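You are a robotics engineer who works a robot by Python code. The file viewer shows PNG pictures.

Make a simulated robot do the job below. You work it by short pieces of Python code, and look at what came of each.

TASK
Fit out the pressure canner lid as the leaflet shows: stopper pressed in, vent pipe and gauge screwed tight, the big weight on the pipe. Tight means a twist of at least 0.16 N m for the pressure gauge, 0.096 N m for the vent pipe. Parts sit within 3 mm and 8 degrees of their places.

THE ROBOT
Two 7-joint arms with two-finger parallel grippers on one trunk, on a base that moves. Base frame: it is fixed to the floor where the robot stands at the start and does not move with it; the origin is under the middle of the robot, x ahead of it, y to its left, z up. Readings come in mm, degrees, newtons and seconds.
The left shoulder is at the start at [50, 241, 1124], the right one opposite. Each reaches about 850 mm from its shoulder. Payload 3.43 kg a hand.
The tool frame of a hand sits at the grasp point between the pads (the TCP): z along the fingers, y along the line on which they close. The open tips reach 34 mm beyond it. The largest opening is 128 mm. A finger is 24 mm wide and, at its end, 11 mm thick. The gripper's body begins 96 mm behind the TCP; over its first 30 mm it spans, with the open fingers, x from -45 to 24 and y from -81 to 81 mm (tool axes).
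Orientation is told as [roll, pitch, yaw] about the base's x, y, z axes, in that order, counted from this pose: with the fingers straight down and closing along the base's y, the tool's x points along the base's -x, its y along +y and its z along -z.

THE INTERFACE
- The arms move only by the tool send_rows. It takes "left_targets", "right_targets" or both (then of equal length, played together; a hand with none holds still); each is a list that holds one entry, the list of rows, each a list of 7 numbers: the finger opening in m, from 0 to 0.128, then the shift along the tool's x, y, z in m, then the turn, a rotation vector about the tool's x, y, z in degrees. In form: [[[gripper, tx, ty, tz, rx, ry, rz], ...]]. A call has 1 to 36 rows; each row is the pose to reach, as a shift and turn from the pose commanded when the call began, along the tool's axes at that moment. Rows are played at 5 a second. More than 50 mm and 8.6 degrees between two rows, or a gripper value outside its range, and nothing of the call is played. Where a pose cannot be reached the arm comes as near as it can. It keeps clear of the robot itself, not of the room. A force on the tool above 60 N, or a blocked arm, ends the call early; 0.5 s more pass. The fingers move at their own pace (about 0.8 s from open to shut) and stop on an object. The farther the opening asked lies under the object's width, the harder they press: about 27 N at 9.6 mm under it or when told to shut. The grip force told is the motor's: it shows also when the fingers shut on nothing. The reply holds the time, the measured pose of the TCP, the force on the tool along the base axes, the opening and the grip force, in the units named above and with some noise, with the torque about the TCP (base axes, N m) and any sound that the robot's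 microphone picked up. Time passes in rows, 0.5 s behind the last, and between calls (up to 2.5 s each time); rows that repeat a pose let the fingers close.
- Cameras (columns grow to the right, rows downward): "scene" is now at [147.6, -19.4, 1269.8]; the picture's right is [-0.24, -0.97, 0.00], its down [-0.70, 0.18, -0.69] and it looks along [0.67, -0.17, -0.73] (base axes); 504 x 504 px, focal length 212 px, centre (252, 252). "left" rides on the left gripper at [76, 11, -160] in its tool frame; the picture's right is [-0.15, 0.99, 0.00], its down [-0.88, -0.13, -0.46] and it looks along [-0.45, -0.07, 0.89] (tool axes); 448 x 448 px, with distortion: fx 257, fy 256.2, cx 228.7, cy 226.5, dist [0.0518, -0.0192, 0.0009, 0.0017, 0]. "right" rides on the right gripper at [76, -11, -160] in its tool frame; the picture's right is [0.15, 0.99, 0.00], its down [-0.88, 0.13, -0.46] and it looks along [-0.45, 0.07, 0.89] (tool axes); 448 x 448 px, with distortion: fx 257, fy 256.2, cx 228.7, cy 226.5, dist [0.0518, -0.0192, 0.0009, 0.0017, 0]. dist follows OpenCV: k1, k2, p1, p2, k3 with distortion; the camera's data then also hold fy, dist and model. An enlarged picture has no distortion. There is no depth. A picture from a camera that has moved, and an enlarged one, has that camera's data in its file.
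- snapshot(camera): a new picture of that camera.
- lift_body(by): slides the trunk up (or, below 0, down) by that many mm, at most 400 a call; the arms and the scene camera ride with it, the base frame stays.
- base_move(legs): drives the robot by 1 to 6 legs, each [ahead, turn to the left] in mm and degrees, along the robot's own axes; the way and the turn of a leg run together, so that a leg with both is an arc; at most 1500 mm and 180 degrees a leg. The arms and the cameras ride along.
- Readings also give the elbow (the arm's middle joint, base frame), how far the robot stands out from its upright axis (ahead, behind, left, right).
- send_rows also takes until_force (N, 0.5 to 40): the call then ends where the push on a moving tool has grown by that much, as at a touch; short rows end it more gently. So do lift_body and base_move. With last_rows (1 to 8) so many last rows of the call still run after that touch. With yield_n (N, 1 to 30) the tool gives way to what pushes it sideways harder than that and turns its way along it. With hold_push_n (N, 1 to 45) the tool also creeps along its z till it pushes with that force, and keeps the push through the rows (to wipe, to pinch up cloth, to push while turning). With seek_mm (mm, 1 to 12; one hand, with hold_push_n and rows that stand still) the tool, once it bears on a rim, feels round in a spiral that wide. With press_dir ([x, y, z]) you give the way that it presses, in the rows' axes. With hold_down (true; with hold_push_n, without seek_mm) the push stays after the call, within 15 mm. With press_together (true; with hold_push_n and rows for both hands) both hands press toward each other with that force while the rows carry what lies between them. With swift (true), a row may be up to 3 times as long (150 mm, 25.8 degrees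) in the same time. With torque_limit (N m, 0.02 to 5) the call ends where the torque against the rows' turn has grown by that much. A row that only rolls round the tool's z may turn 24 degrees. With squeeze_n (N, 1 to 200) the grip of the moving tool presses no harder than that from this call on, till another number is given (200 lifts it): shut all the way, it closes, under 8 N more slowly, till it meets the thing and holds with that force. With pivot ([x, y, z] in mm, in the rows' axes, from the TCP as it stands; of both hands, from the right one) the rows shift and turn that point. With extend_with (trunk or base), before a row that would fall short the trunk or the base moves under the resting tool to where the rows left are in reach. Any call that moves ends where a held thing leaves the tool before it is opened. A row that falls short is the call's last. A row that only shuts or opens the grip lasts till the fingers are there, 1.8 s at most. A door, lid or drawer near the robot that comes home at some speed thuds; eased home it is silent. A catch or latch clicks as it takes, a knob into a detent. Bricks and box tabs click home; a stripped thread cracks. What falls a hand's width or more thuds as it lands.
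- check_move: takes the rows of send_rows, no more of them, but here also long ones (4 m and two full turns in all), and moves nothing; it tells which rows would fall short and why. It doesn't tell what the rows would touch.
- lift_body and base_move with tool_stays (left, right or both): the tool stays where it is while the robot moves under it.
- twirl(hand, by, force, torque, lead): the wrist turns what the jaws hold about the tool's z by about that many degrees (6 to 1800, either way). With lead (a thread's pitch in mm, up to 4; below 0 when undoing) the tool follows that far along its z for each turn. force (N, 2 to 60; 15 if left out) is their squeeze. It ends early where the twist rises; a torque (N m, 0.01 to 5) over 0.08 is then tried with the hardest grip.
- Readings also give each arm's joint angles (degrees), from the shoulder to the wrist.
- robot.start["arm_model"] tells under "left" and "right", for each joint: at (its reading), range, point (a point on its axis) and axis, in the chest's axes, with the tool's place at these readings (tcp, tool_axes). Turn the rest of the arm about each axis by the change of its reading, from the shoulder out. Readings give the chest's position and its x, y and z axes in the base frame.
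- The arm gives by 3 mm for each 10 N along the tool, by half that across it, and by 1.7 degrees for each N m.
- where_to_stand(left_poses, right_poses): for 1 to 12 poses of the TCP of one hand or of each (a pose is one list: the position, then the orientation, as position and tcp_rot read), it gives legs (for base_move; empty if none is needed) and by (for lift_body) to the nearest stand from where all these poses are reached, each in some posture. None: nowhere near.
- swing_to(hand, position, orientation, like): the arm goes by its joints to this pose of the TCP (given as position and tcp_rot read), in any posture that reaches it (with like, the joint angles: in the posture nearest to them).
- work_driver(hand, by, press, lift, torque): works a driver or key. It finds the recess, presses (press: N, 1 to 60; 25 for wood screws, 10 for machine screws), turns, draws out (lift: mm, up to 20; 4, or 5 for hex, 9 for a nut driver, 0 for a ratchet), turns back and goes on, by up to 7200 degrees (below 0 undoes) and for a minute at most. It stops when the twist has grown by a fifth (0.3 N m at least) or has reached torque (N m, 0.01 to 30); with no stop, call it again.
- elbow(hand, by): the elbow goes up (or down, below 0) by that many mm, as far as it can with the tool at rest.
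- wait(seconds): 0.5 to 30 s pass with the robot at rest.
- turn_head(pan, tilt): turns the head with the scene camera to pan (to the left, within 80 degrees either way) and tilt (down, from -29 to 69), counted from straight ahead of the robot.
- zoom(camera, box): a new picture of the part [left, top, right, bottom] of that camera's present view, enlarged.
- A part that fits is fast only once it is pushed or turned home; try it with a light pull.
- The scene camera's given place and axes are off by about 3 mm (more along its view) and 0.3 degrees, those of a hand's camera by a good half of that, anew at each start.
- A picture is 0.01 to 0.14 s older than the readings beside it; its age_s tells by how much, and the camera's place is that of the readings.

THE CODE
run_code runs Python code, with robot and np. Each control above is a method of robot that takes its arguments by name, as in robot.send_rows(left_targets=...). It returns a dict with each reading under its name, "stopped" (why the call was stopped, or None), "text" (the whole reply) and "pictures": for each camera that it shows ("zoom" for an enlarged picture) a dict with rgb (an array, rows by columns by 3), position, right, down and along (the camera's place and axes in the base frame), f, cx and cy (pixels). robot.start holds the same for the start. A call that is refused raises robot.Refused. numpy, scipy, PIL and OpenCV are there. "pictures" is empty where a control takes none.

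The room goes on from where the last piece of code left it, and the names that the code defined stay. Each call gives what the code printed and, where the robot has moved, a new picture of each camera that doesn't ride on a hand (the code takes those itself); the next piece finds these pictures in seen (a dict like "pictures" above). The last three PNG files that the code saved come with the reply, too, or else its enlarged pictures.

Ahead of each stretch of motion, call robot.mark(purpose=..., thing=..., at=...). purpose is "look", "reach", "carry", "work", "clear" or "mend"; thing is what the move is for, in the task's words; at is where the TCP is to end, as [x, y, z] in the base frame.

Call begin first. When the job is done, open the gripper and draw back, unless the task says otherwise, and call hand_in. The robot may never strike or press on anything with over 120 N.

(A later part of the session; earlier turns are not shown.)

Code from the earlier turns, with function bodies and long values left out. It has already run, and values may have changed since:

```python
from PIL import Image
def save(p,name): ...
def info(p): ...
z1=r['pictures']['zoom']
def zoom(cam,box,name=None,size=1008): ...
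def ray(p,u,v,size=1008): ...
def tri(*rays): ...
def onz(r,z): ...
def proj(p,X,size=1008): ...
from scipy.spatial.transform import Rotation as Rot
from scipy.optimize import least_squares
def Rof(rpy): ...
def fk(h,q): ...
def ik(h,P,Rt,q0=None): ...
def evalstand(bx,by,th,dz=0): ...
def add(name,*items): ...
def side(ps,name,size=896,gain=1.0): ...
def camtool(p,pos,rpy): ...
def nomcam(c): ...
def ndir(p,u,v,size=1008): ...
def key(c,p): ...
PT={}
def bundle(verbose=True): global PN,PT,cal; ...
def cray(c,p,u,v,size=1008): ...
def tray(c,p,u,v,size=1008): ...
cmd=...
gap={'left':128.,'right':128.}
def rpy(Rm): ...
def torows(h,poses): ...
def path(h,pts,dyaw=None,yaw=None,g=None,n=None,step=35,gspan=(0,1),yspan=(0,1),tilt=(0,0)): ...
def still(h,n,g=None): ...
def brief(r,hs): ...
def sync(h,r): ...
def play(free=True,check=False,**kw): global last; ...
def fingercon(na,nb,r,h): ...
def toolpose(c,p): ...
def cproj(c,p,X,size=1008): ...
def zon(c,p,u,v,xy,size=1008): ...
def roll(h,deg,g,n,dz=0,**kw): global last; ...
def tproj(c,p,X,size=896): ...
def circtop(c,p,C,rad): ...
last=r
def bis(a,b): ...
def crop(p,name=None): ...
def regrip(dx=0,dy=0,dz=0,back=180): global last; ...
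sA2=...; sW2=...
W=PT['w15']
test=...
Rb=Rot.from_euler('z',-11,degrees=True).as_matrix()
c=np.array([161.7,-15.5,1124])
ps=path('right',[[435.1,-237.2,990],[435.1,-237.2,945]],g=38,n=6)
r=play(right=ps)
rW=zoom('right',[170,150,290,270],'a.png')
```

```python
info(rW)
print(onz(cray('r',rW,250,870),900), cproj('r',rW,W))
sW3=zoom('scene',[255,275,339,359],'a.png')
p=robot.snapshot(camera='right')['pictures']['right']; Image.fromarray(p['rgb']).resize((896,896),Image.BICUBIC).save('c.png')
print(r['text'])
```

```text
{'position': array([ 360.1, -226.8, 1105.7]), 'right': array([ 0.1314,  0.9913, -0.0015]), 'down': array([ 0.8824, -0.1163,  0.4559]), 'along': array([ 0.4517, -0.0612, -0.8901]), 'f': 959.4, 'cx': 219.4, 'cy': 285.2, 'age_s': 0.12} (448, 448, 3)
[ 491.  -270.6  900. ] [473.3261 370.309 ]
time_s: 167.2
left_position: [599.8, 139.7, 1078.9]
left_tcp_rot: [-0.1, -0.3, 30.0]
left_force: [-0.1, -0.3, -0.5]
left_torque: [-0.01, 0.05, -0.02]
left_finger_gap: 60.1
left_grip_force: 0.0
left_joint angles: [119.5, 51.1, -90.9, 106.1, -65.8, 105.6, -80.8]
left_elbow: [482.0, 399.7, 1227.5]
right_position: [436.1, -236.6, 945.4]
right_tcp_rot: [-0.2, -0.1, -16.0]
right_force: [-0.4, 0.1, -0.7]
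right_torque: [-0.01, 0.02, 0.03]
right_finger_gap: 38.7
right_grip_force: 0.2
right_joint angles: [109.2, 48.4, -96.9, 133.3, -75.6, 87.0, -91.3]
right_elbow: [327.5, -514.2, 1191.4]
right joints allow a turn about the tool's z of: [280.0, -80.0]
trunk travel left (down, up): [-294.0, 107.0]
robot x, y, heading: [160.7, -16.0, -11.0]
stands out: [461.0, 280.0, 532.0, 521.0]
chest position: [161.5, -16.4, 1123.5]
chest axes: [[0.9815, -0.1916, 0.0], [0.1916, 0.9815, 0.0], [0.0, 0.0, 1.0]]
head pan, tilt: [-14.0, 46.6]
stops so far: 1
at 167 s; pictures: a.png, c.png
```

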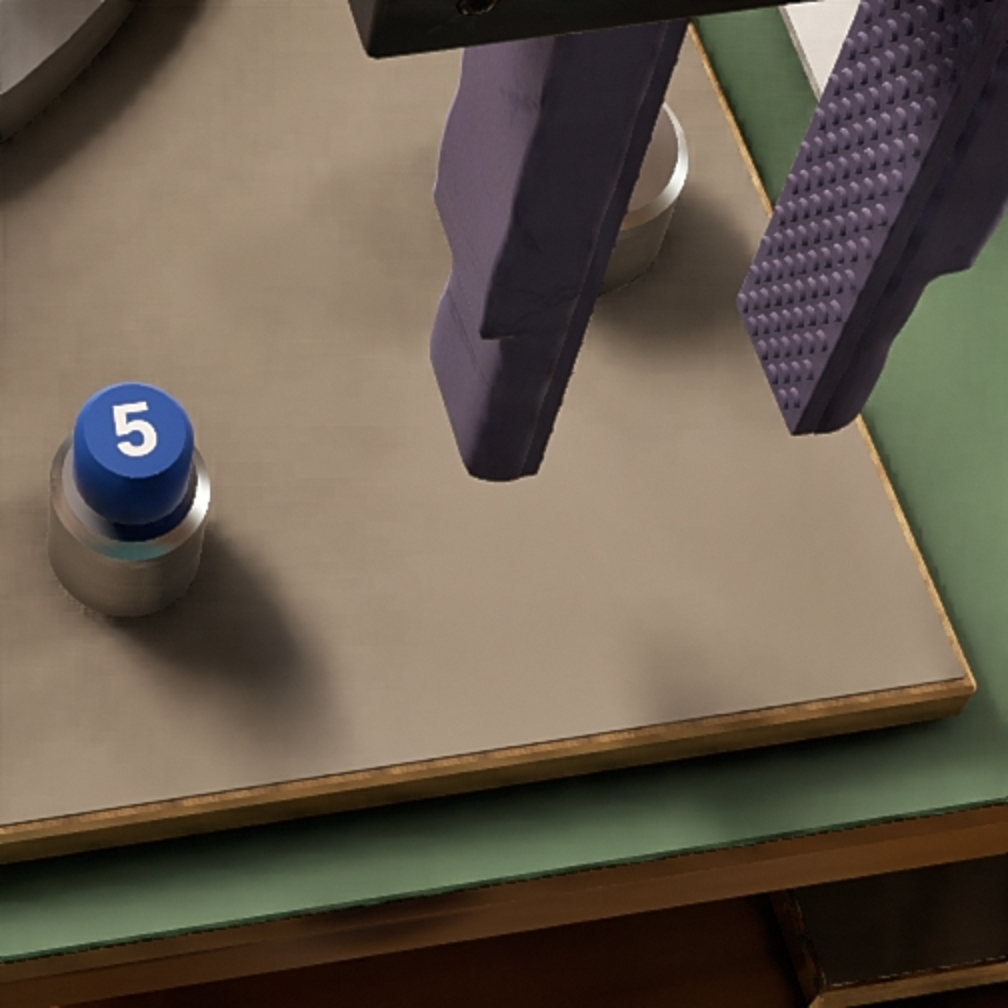

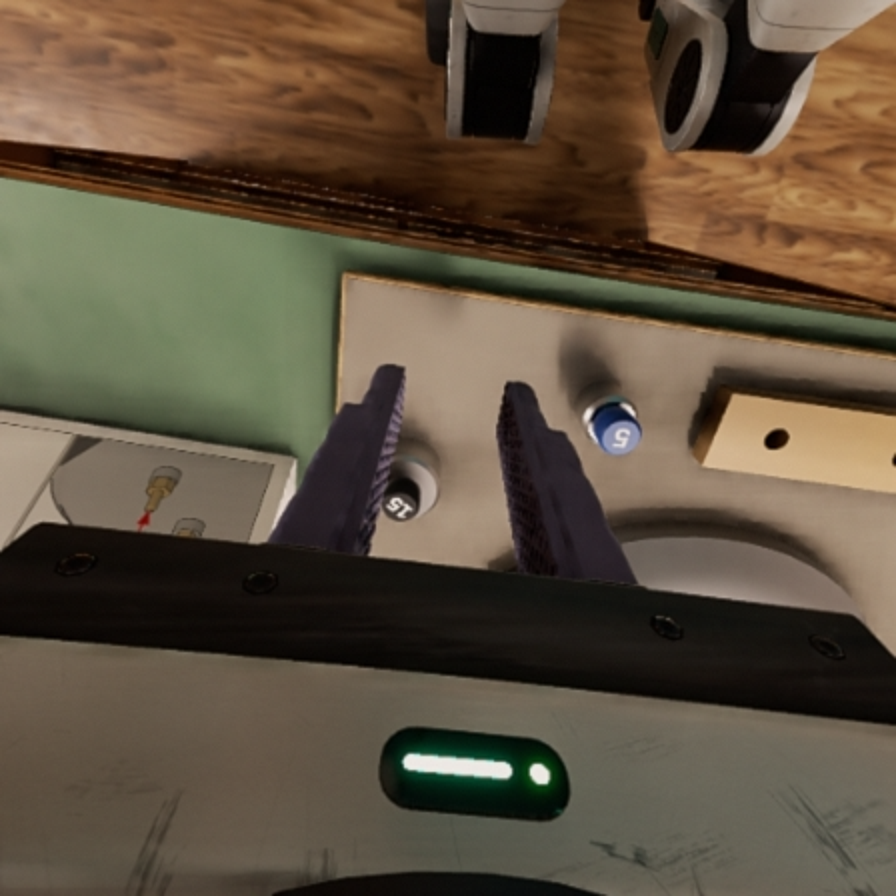

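```python
robot.mark(purpose='reach',thing='big weight',at=[491,-270.6,920])
ps=path('right',[[470,-258,950],[491,-270.6,943]],g=42,n=5)
r=play(right=ps)
rW2=zoom('right',[170,150,290,270],'a.png')
sW4=zoom('scene',[255,240,339,324],'b.png')
```

```text
time_s: 168.7
right_position: [489.9, -269.6, 942.5]
right_tcp_rot: [-0.2, 0.0, -15.9]
right_force: [-0.3, 0.6, 0.6]
right_torque: [-0.01, 0.0, -0.02]
right_finger_gap: 41.6
right_grip_force: 0.1
right_joint angles: [108.1, 49.4, -99.3, 121.8, -77.5, 87.9, -103.9]
right_elbow: [326.1, -521.0, 1187.4]
right joints allow a turn about the tool's z of: [280.0, -70.0]
chest position: [162.1, -15.3, 1123.6]
stops so far: 1
right err [-1.1  1.  -0.5]
at 169 s; pictures: scene, a.png, b.png
```

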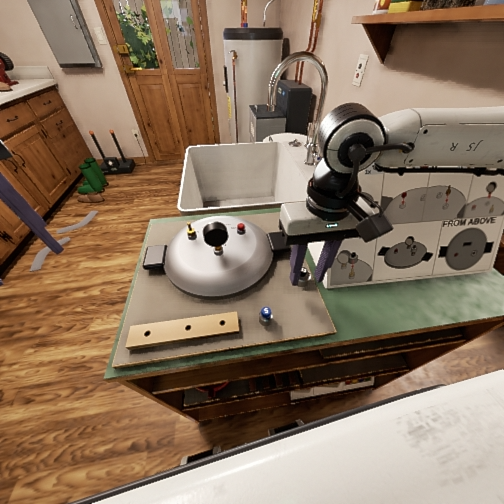

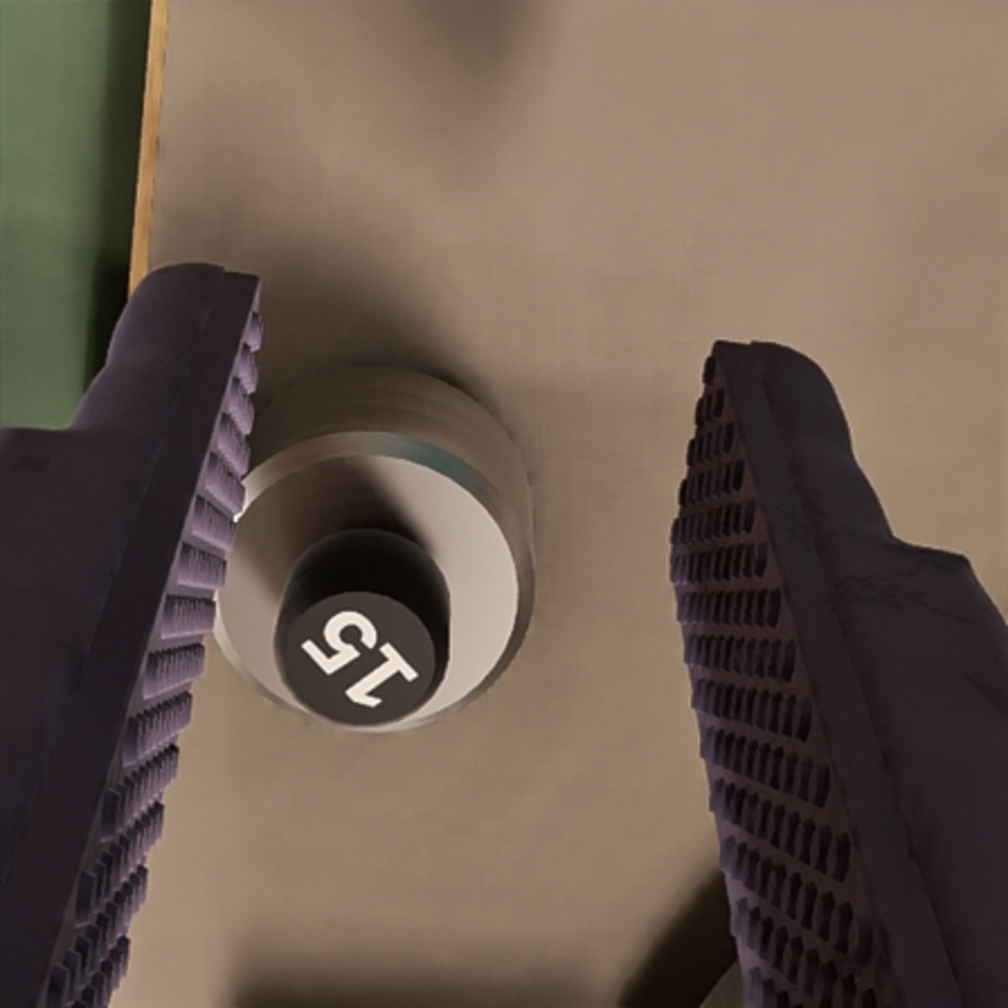

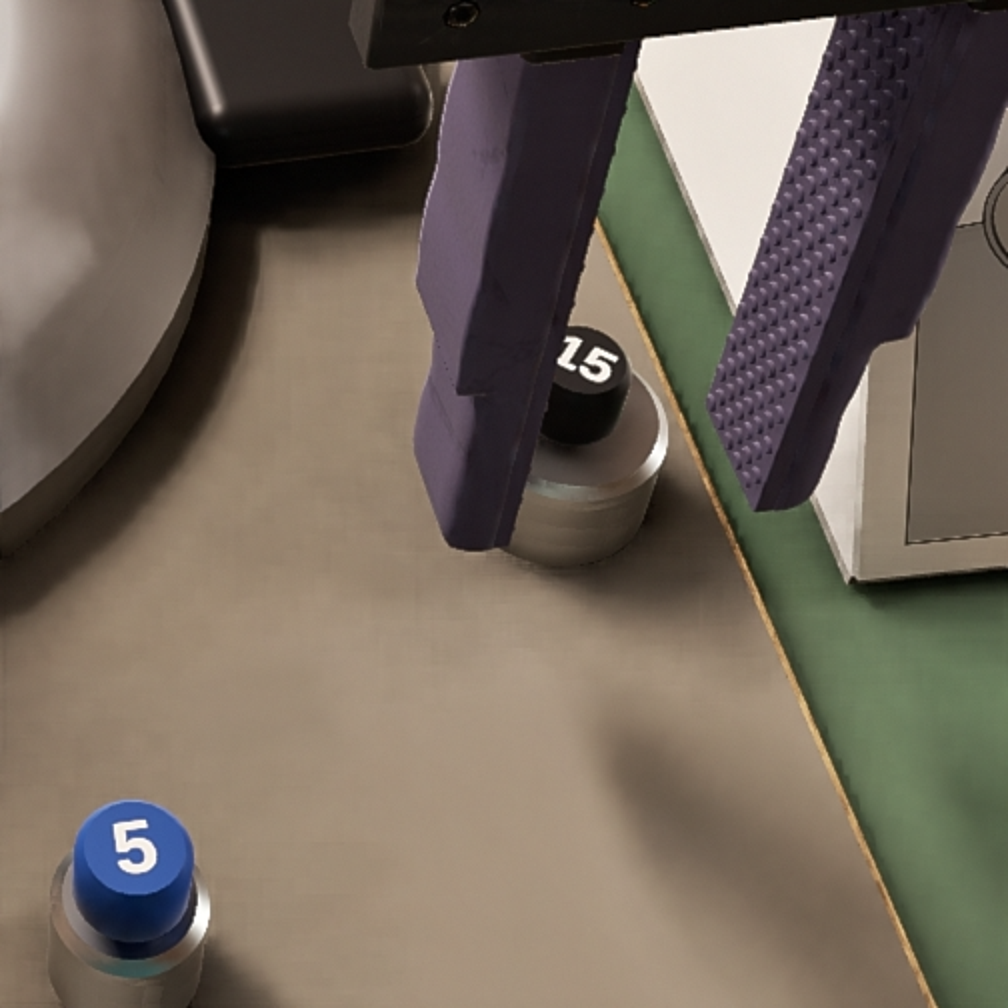

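```python
print(onz(cray('r',rW2,360,658),900),tri(cray('r',rW2,360,658),cray('s',sW4,586,359)))
r=robot.wait(seconds=1); print(r['right_position'],r.get('heard'))
rW3=zoom('right',[170,150,290,270],'a.png')
sW5=zoom('scene',[255,240,339,324],'b.png')
```

```text
[ 520.  -284.9  900. ] (array([ 518.8, -284.9,  900.7]), array([0.8, 0.8]))
[490.1, -269.7, 942.6] None
at 170 s; pictures: scene, a.png, b.png
```

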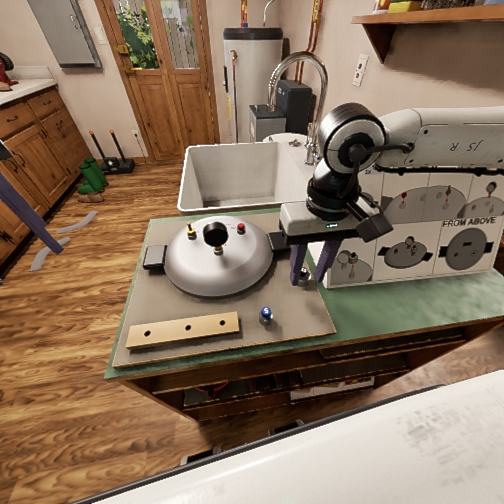

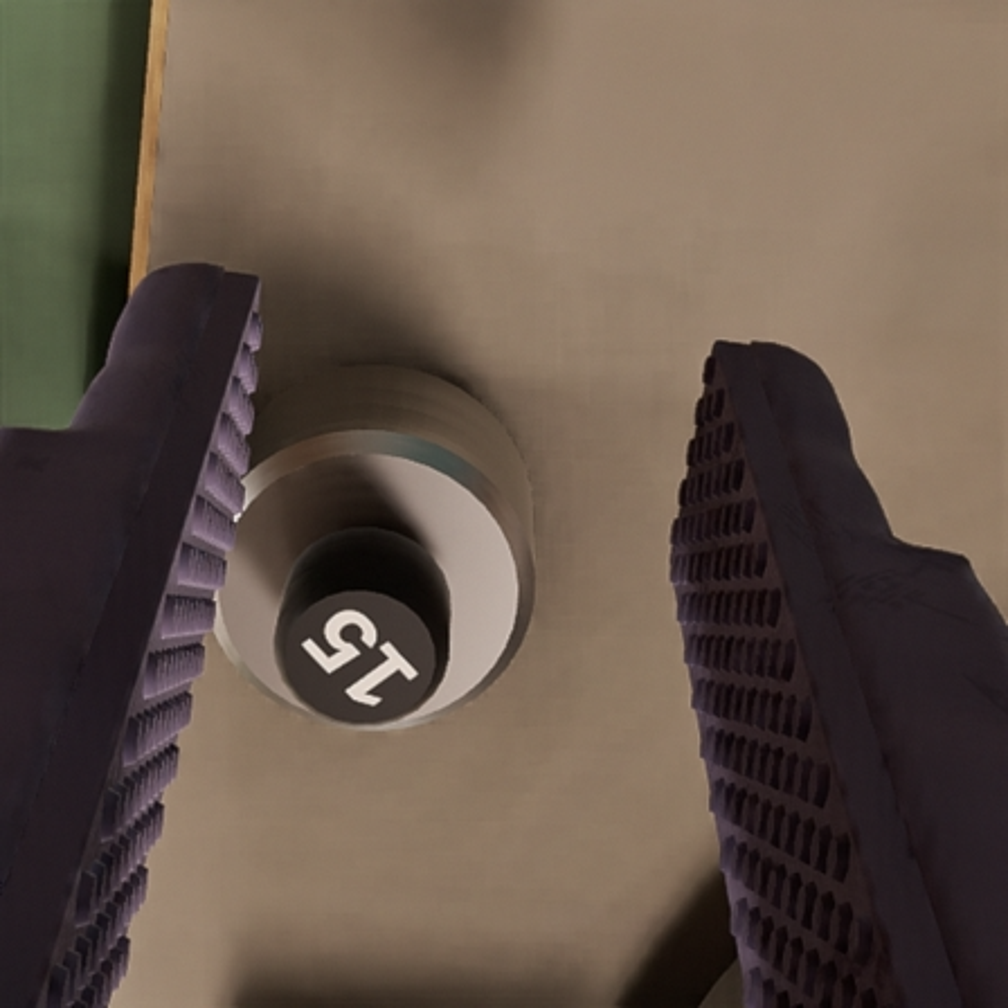

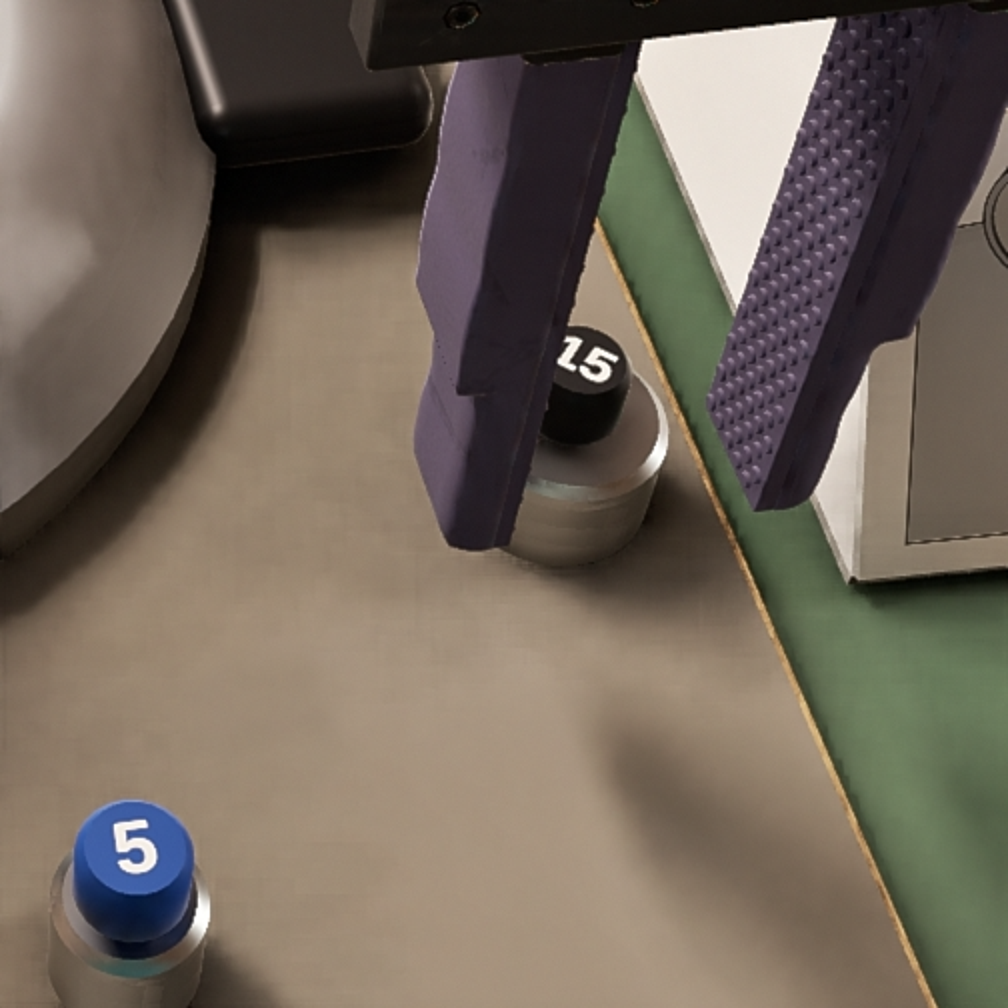

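```python
sfull=dict(seen['scene']) if 'scene' in seen else None
BL=tri(cray('s',z1,15,423,504),cray('s',sW5,850,581)); print('bottom left',BL)
TL=tri(cray('s',z1,71,60,504),cray('s',sfull,668,293)); print('top left',TL)
av=np.array([.958,-.286,0]); lv=np.array([.286,.958,0])
for X in (BL[0],TL[0]): print(X@av,X@lv,X[2])
d=onz(tray('r',rW3,360,657),942.6-900.3); print(d, cmd['right'][1]@d)
```

```text
bottom left (array([ 482.9, -335.2,  844.2]), array([0.4, 0.4]))
top left (array([ 607.7, -367.3, 1116.4]), array([0.2, 0.2]))
558.4853999999999 -183.01219999999998 844.2
687.2244 -178.0712 1116.4
[-31.   -7.6  42.3] [ 27.7043 -15.8503 -42.3   ]
at 170 s; pictures: none, as the robot has not moved
```

```python
cmd['right'][0]=np.array([490.3,-269.8,942.6])
T=cmd['right'][0]+[27.7,-15.85,0]
robot.mark(purpose='reach',thing='big weight',at=[T[0],T[1],920])
ps=path('right',[[T[0],T[1],948],[T[0],T[1],938],[T[0],T[1],920]],yaw=-41,g=42,n=8,yspan=(0,.7))
r=play(right=ps)
rW4=zoom('right',[170,150,290,270],'a.png')
sW6=zoom('scene',[255,240,339,324],'b.png')
```

```text
time_s: 171.5
right_position: [519.0, -284.2, 920.6]
right_tcp_rot: [-0.1, 0.0, -40.7]
right_force: [0.0, -0.8, 0.3]
right_torque: [0.03, -0.02, 0.0]
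right_finger_gap: 41.6
right_grip_force: 0.1
right_joint angles: [106.3, 48.6, -102.7, 116.1, -80.6, 85.1, -84.5]
right_elbow: [330.8, -516.9, 1178.5]
right joints allow a turn about the tool's z of: [270.0, -80.0]
chest position: [162.7, -14.1, 1121.0]
stops so far: 1
right err [1.  1.5 0.6]
at 172 s; pictures: scene, a.png, b.png
```

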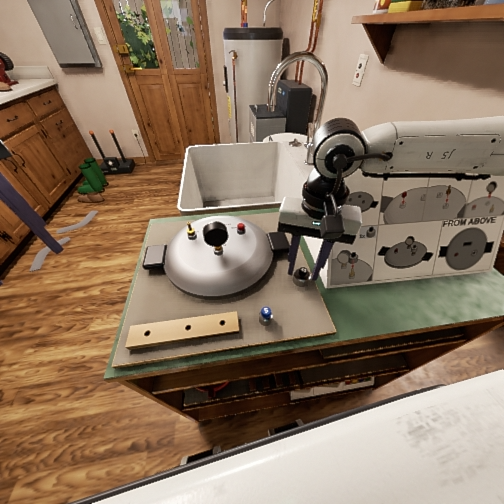

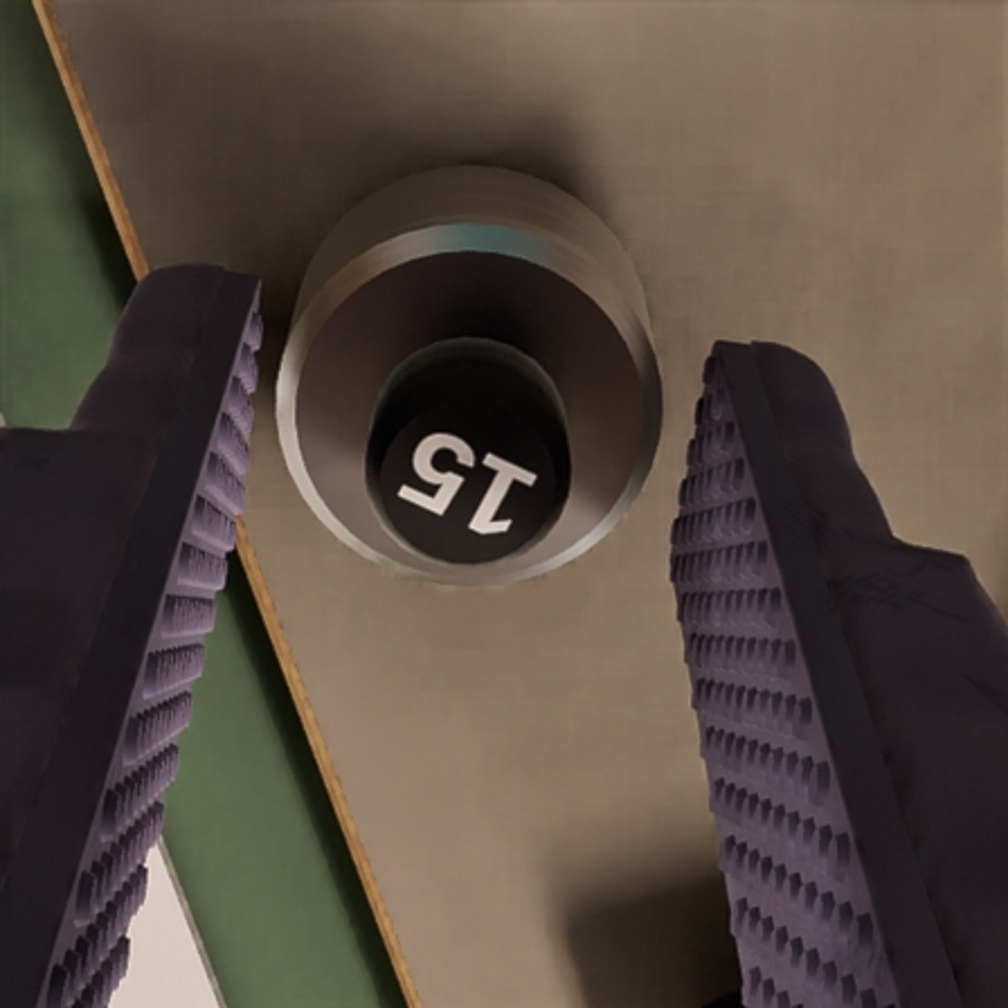

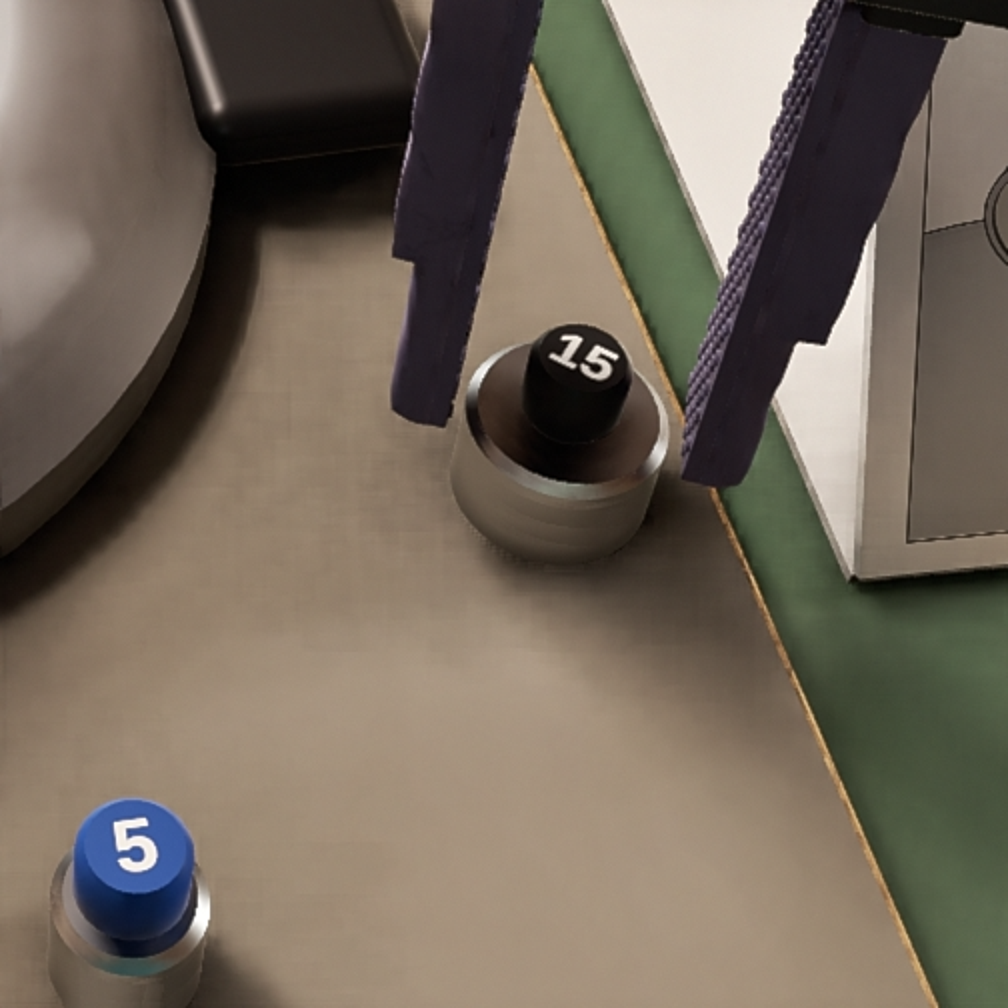

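```python
P=cmd['right'][0].copy(); Rr=cmd['right'][1]
r=play(right=[(P-[0,0,0.8],Rr,0)]*2)
rW5=zoom('right',[170,150,290,270],'a.png')
P=cmd['right'][0].copy()
ps=path('right',[P+[0,0,40],[528,-220,1075],[724.3,-90.2,1075],[724.3,-90.2,1022]],step=33)
play(right=ps,check=True)
for q in ps: print(np.round(q[0]))
```

```text
time_s: 172.7
right_position: [519.1, -284.4, 920.4]
right_tcp_rot: [0.0, -0.2, -41.0]
right_force: [0.3, -0.7, 0.4]
right_torque: [0.02, 0.01, -0.02]
right_finger_gap: 18.1
right_grip_force: 27.3
right_joint angles: [106.3, 48.7, -102.7, 116.1, -80.7, 85.0, -84.1]
right_elbow: [330.5, -518.2, 1178.4]
right joints allow a turn about the tool's z of: [270.0, -80.0]
chest position: [162.7, -14.1, 1121.0]
stops so far: 1
right err [0.9 1.  1.1]
every row is in reach
[ 518. -285.  923.]
[ 519. -284.  935.]
[ 519. -280.  953.]
[ 520. -272.  978.]
[ 522. -258. 1007.]
[ 527. -242. 1034.]
[ 542. -222. 1054.]
[ 563. -201. 1066.]
[ 588. -182. 1072.]
[ 614. -163. 1075.]
[ 641. -145. 1075.]
[ 668. -128. 1072.]
[ 694. -110. 1065.]
[ 713.  -98. 1052.]
[ 722.  -92. 1037.]
[ 724.  -90. 1026.]
[ 724.  -90. 1022.]
at 173 s; pictures: scene, a.png
```

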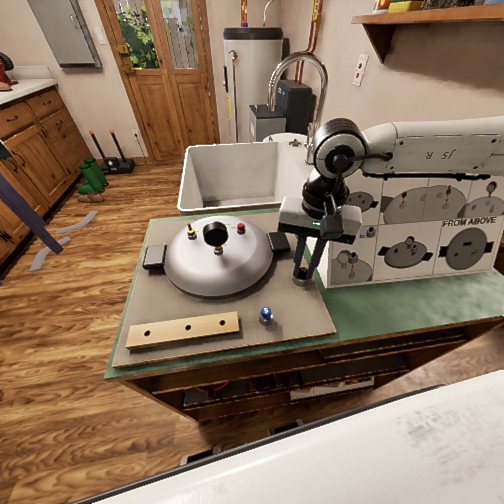

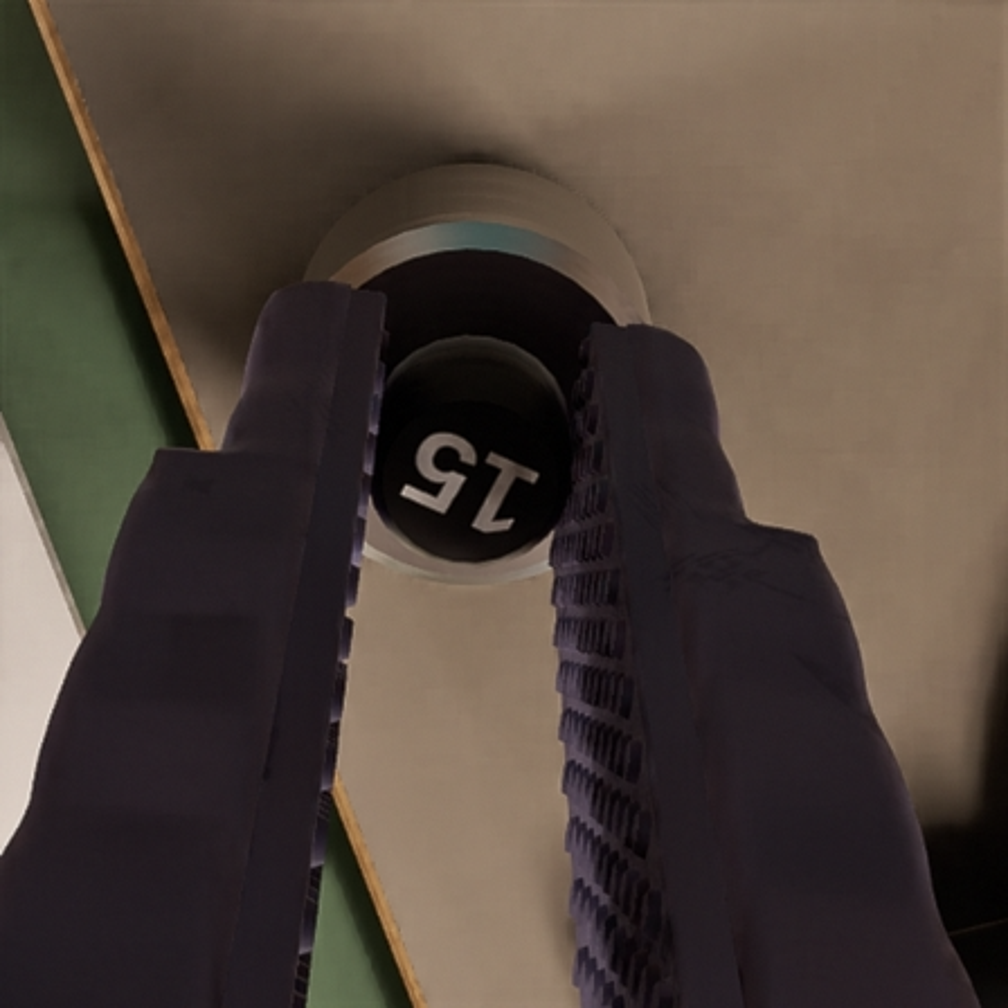

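```python
print(onz(tray('r',rW5,470,481),20))
robot.mark(purpose='carry',thing='big weight',at=[724.3,-90.2,992])
r=play(right=ps)
rX=zoom('right',[100,90,320,310],'a.png')
sX2=zoom('scene',[150,180,234,264],'b.png')
lX2=zoom('left',[0,140,100,240],'c.png')
```

```text
[-0. -0. 20.]
time_s: 176.5
right_position: [725.1, -91.0, 1021.9]
right_tcp_rot: [0.0, -0.2, -41.0]
right_force: [-0.7, -0.5, -2.2]
right_torque: [-0.01, -0.01, 0.0]
right_finger_gap: 18.1
right_grip_force: 27.1
right_joint angles: [106.6, -13.4, -97.5, 28.4, -72.4, 98.8, -107.8]
right_elbow: [460.7, -226.2, 1205.9]
right joints allow a turn about the tool's z of: [280.0, -60.0]
chest position: [161.3, -15.4, 1122.8]
stops so far: 1
right err [ 0.8 -0.8 -0.1]
at 176 s; pictures: scene, a.png, b.png, c.png
```

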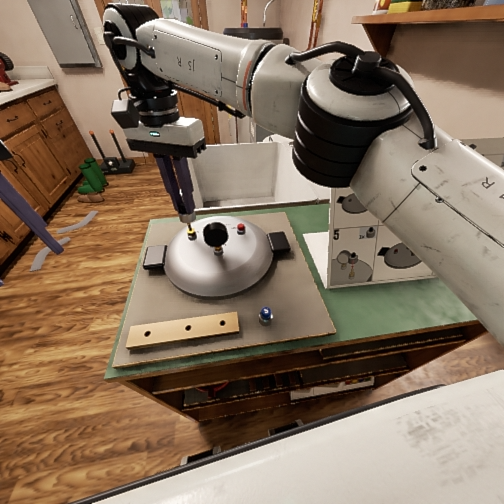

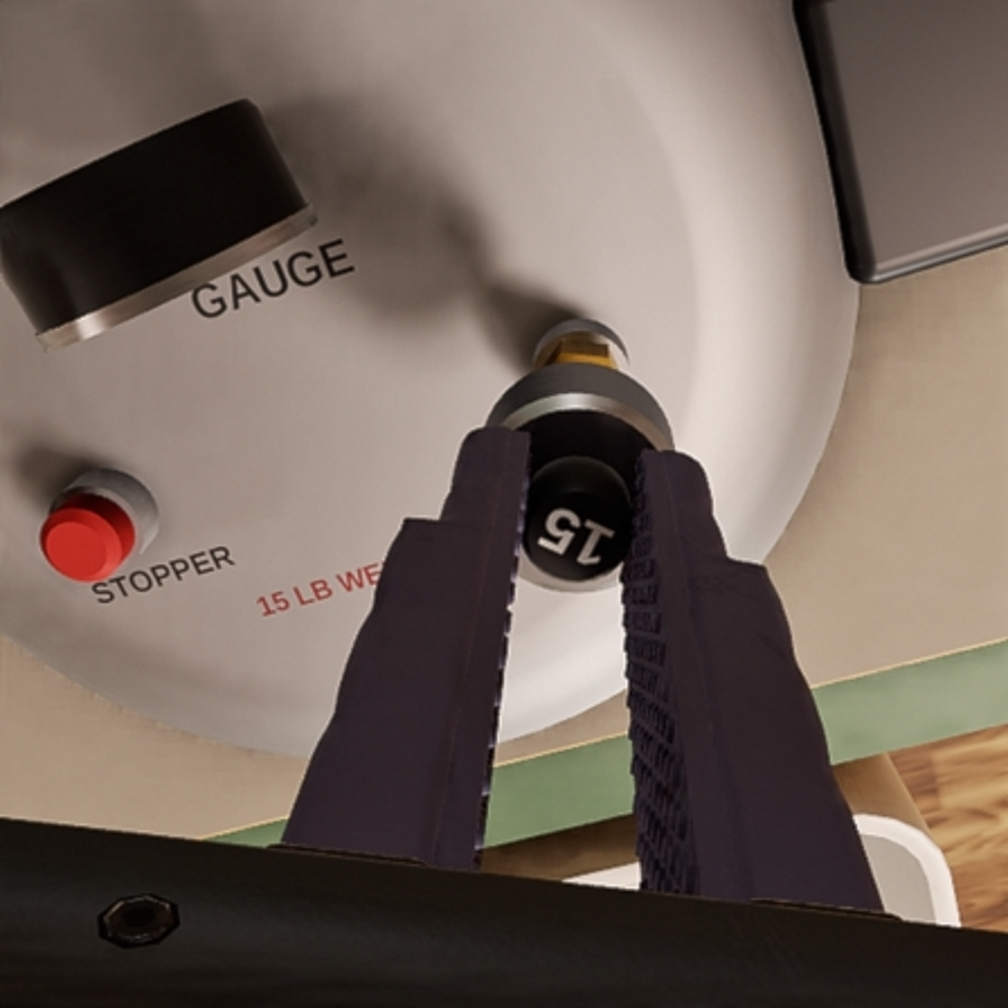

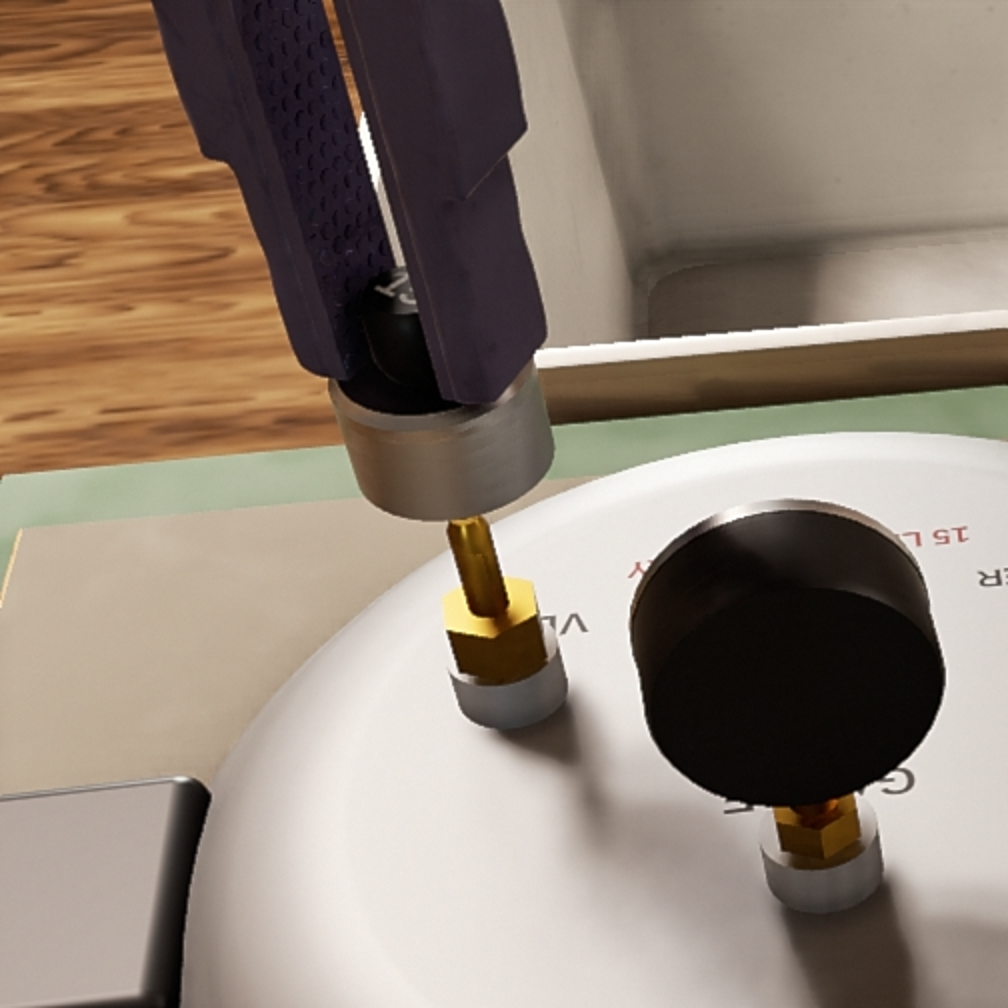

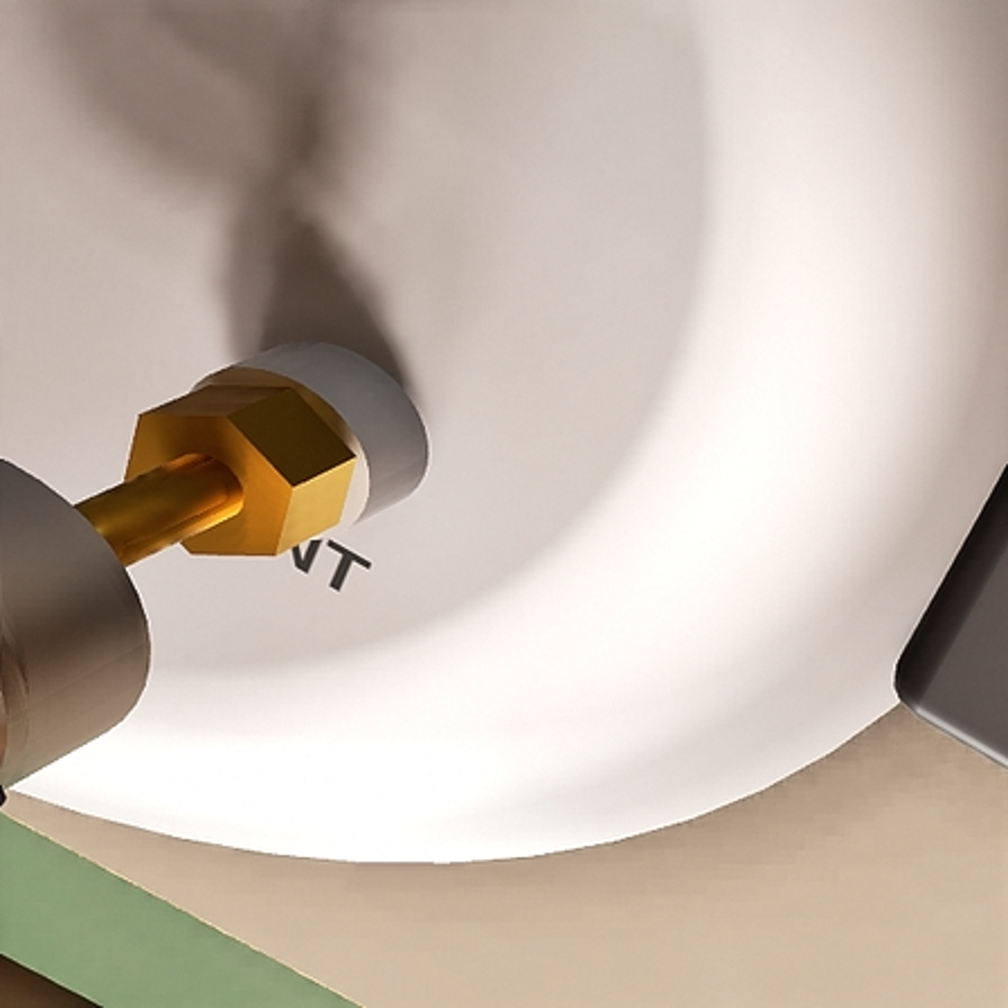

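```python
rX2=zoom('right',[195,135,270,210],'a.png')
from PIL import ImageDraw
def overlay(c,p,circs,name,size=1008):
    im=Image.fromarray(p['rgb']).resize((size,size),Image.BICUBIC); d=ImageDraw.Draw(im)
    for C,rad,col in circs:
        for t in np.radians(np.arange(0,360,8)):
            u,v=cproj(c,p,np.array(C)+[rad*np.cos(t),rad*np.sin(t),0],size); d.ellipse([u-1,v-1,u+1,v+1],fill=col)
    im.save(name)
V=[724.4,-90.1]
cs=[(V+[914.7],11.5,'red'),(V+[964.7],19.2,'lime'),(V+[935],4,'red')]
overlay('s',sX2,cs,'b.png'); overlay('l',lX2,cs,'c.png')
def fitcirc(c,p,pts,z,rad):
    Q=np.array([(lambda o,d:o+d*(z-o[2])/d[2])(*cray(c,p,*q)) for q in pts])[:,:2]
    s=least_squares(lambda x:np.linalg.norm(Q-x,axis=1)-rad,V); return np.round(s.x,2),np.round(s.fun,2)
print('scene weight',fitcirc('s',sX2,[(352,472),(380,509),(440,521),(500,509),(554,450)],964.7,19.2),'boss',fitcirc('s',sX2,[(450,666),(470,683),(498,686),(540,674),(560,642)],914.7,11.5))
print('stopper in tool',cmd['right'][1]@onz(tray('r',rX,81,545),1022-926.5), PT['bS']-PT['bV'])
```

```text
scene weight (array([721.19, -90.54]), array([ 0.05, -0.29, -0.07,  0.33, -0.32])) boss (array([722.41, -90.  ]), array([-0.05,  0.03, -0.17,  0.19, -0.16]))
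stopper in tool [ -34.7097 -116.9037  -95.5   ] [ -33.0577 -119.275    -0.1174]
at 176 s; pictures: a.png, b.png, c.png
```

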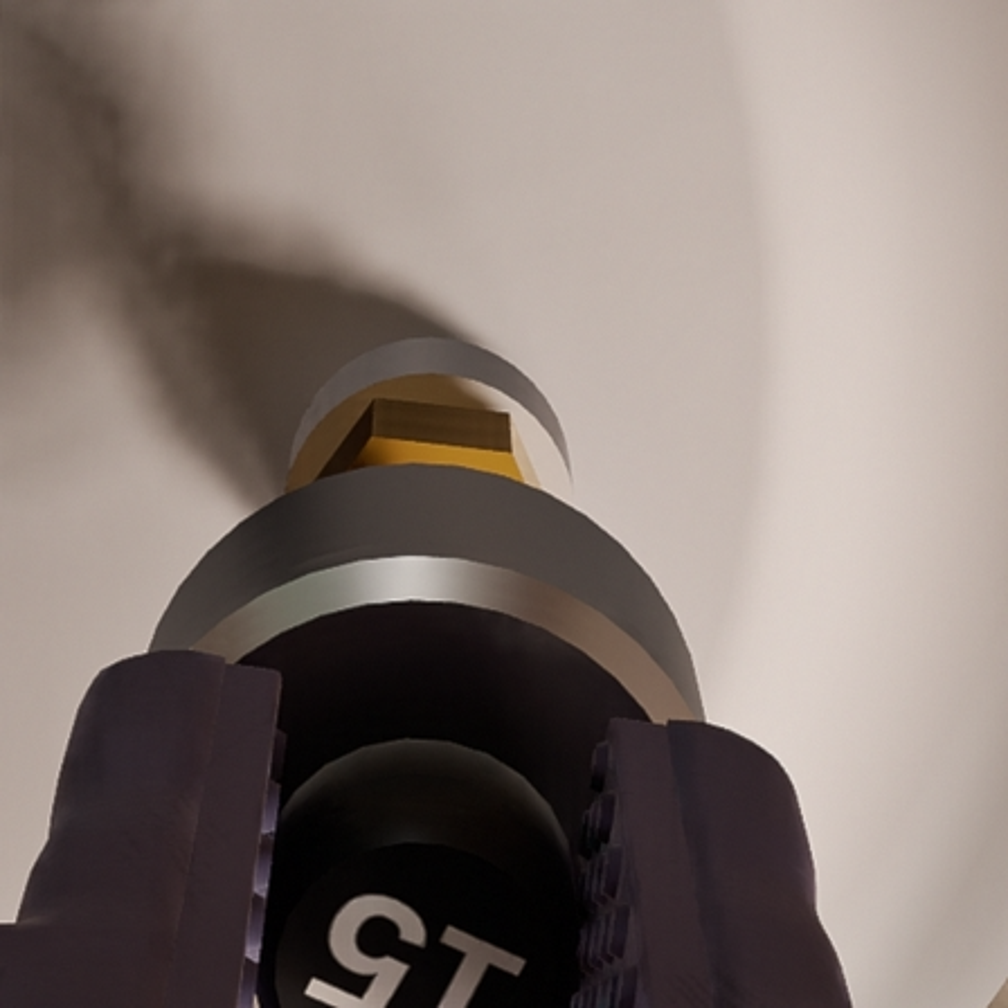

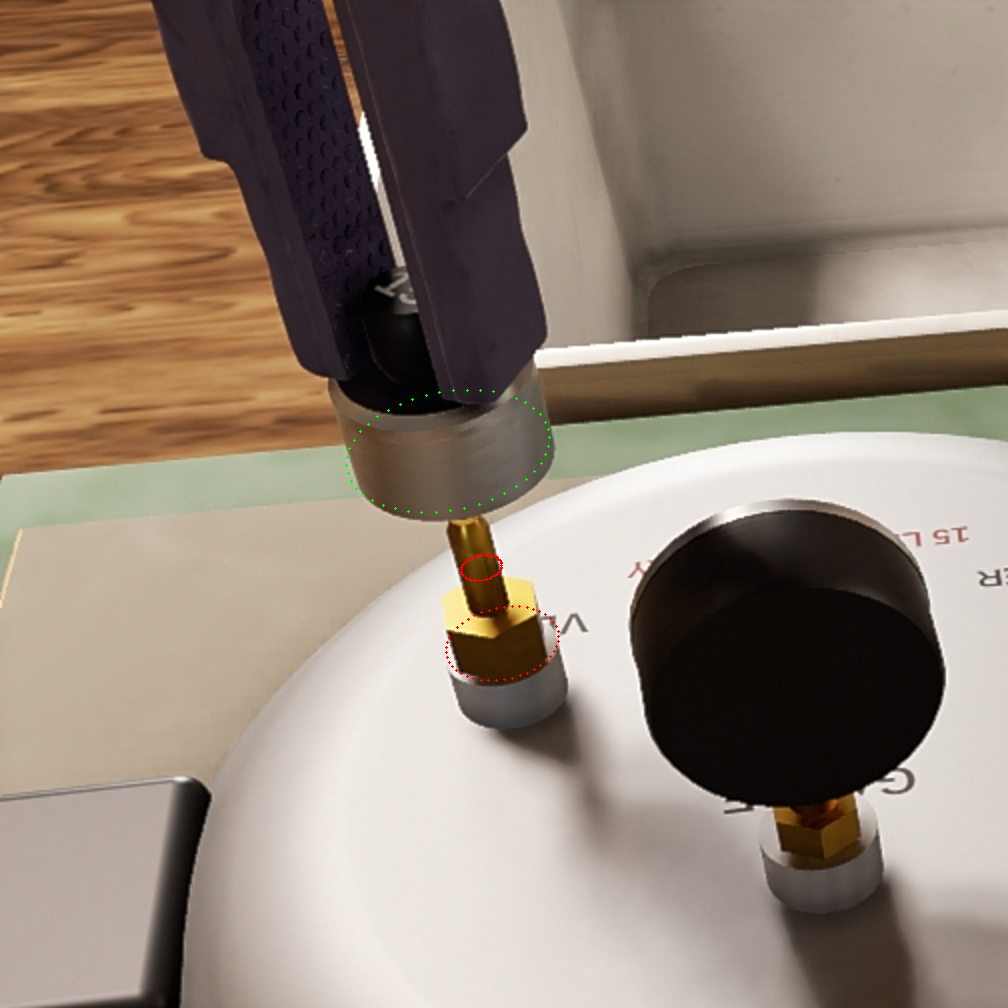

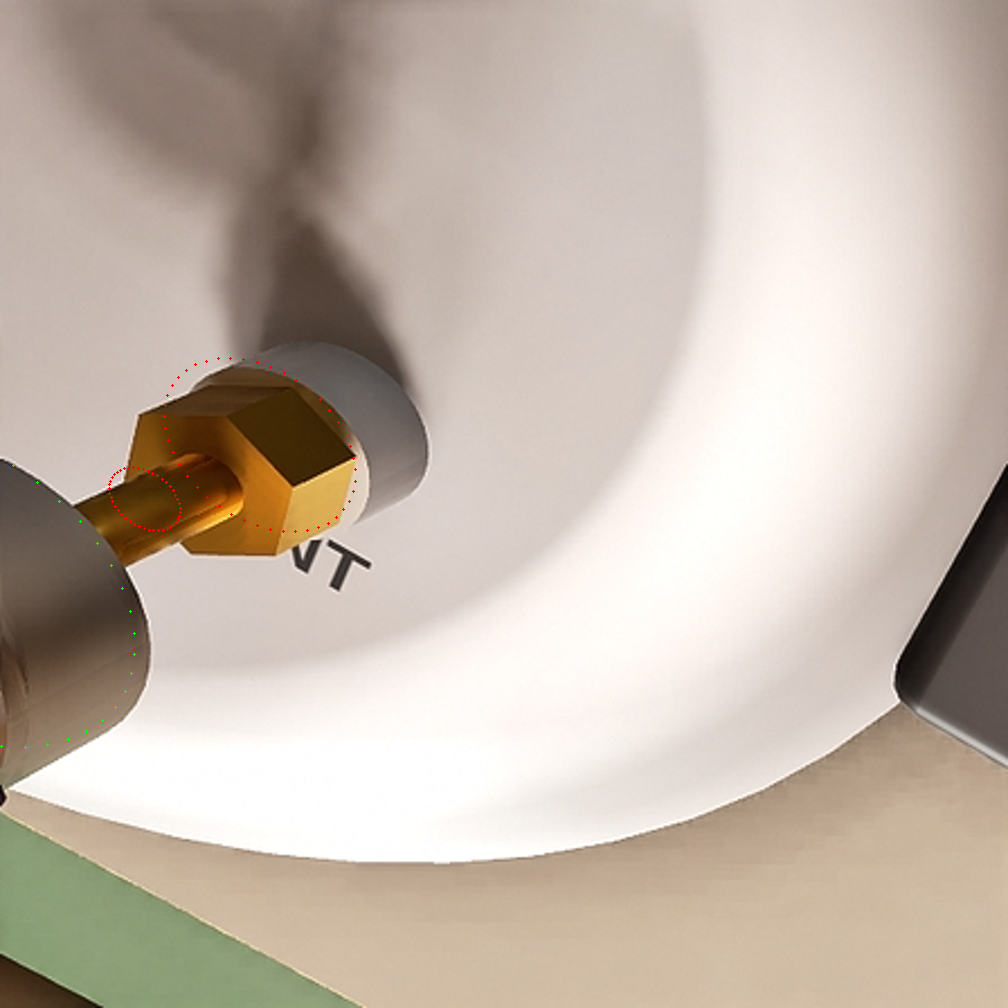

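```python
data=[('s',sX2,[(352,472),(380,509),(440,521),(500,509),(554,450)],[(450,666),(470,683),(498,686),(540,674),(560,642)]),
('l',lX2,[(20,467),(76,507),(125,568),(151,655),(135,712)],[(240,367),(300,384),(350,427),(369,485),(355,523)]),
('r',rX2,[(155,635),(250,517),(430,464),(620,541),(703,718)],[(287,490),(330,412),(430,374),(520,408),(570,480)])]
def hit(c,p,pts,z): return np.array([(lambda o,d:o+d*(z-o[2])/d[2])(*cray(c,p,*q)) for q in pts])[:,:2]
def f(x):
    res=[]
    for i,(c,p,w,b) in enumerate(data):
        B=x[5+2*i:7+2*i]
        res+=list(np.linalg.norm(hit(c,p,w,x[2])-B-x[:2],axis=1)-x[3])+list(np.linalg.norm(hit(c,p,b,914.7)-B,axis=1)-x[4])
    return res
s=least_squares(f,[0,0,964.7,19.2,11.5]+V*3); print(np.round(s.x,2),np.round(s.fun,2))
```

```text
[  1.11  -0.96 962.64  18.98  11.56 722.53 -89.84 724.96 -88.38 725.04
 -91.51] [ 0.55 -0.1  -0.09  0.27 -0.14 -0.27 -0.09 -0.18  0.3  -0.03  0.16  0.15
 -0.09 -0.16  0.08 -0.03 -0.14  0.03 -0.05  0.1   0.02 -0.1  -0.19 -0.14
 -0.23 -0.19  0.1   0.25  0.09  0.12]
at 176 s; pictures: none, as the robot has not moved
```

```python
P=cmd['right'][0]+[-1.0,0.9,0]; Rr=cmd['right'][1]
ps=[(P-[0,0,d],Rr,0) for d in [2,6,10]+list(np.arange(12,39,2.0))]
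r=play(right=ps,until_force=4,free=False)
sY2=zoom('scene',[150,180,234,264],'b.png')
lY2=zoom('left',[0,140,100,240],'c.png')
rY2=zoom('right',[170,150,290,270],'a.png')
```

```text
time_s: 180.2
right_position: [724.5, -88.8, 991.7]
right_tcp_rot: [-0.1, -0.2, -41.0]
right_force: [0.1, -0.4, -2.5]
right_torque: [-0.02, -0.01, -0.03]
right_finger_gap: 18.1
right_grip_force: 27.0
right_joint angles: [104.1, -11.2, -98.2, 34.0, -73.3, 95.5, -105.0]
right_elbow: [466.2, -236.5, 1193.2]
right joints allow a turn about the tool's z of: [280.0, -60.0]
chest position: [161.2, -15.3, 1122.8]
stops so far: 1
stopped in row 16 (right hand): the force on the tool changed by as much as was asked; the commanded pose now lies on the row's line, as far along as the tool got
at 180 s; pictures: scene, b.png, c.png, a.png
```

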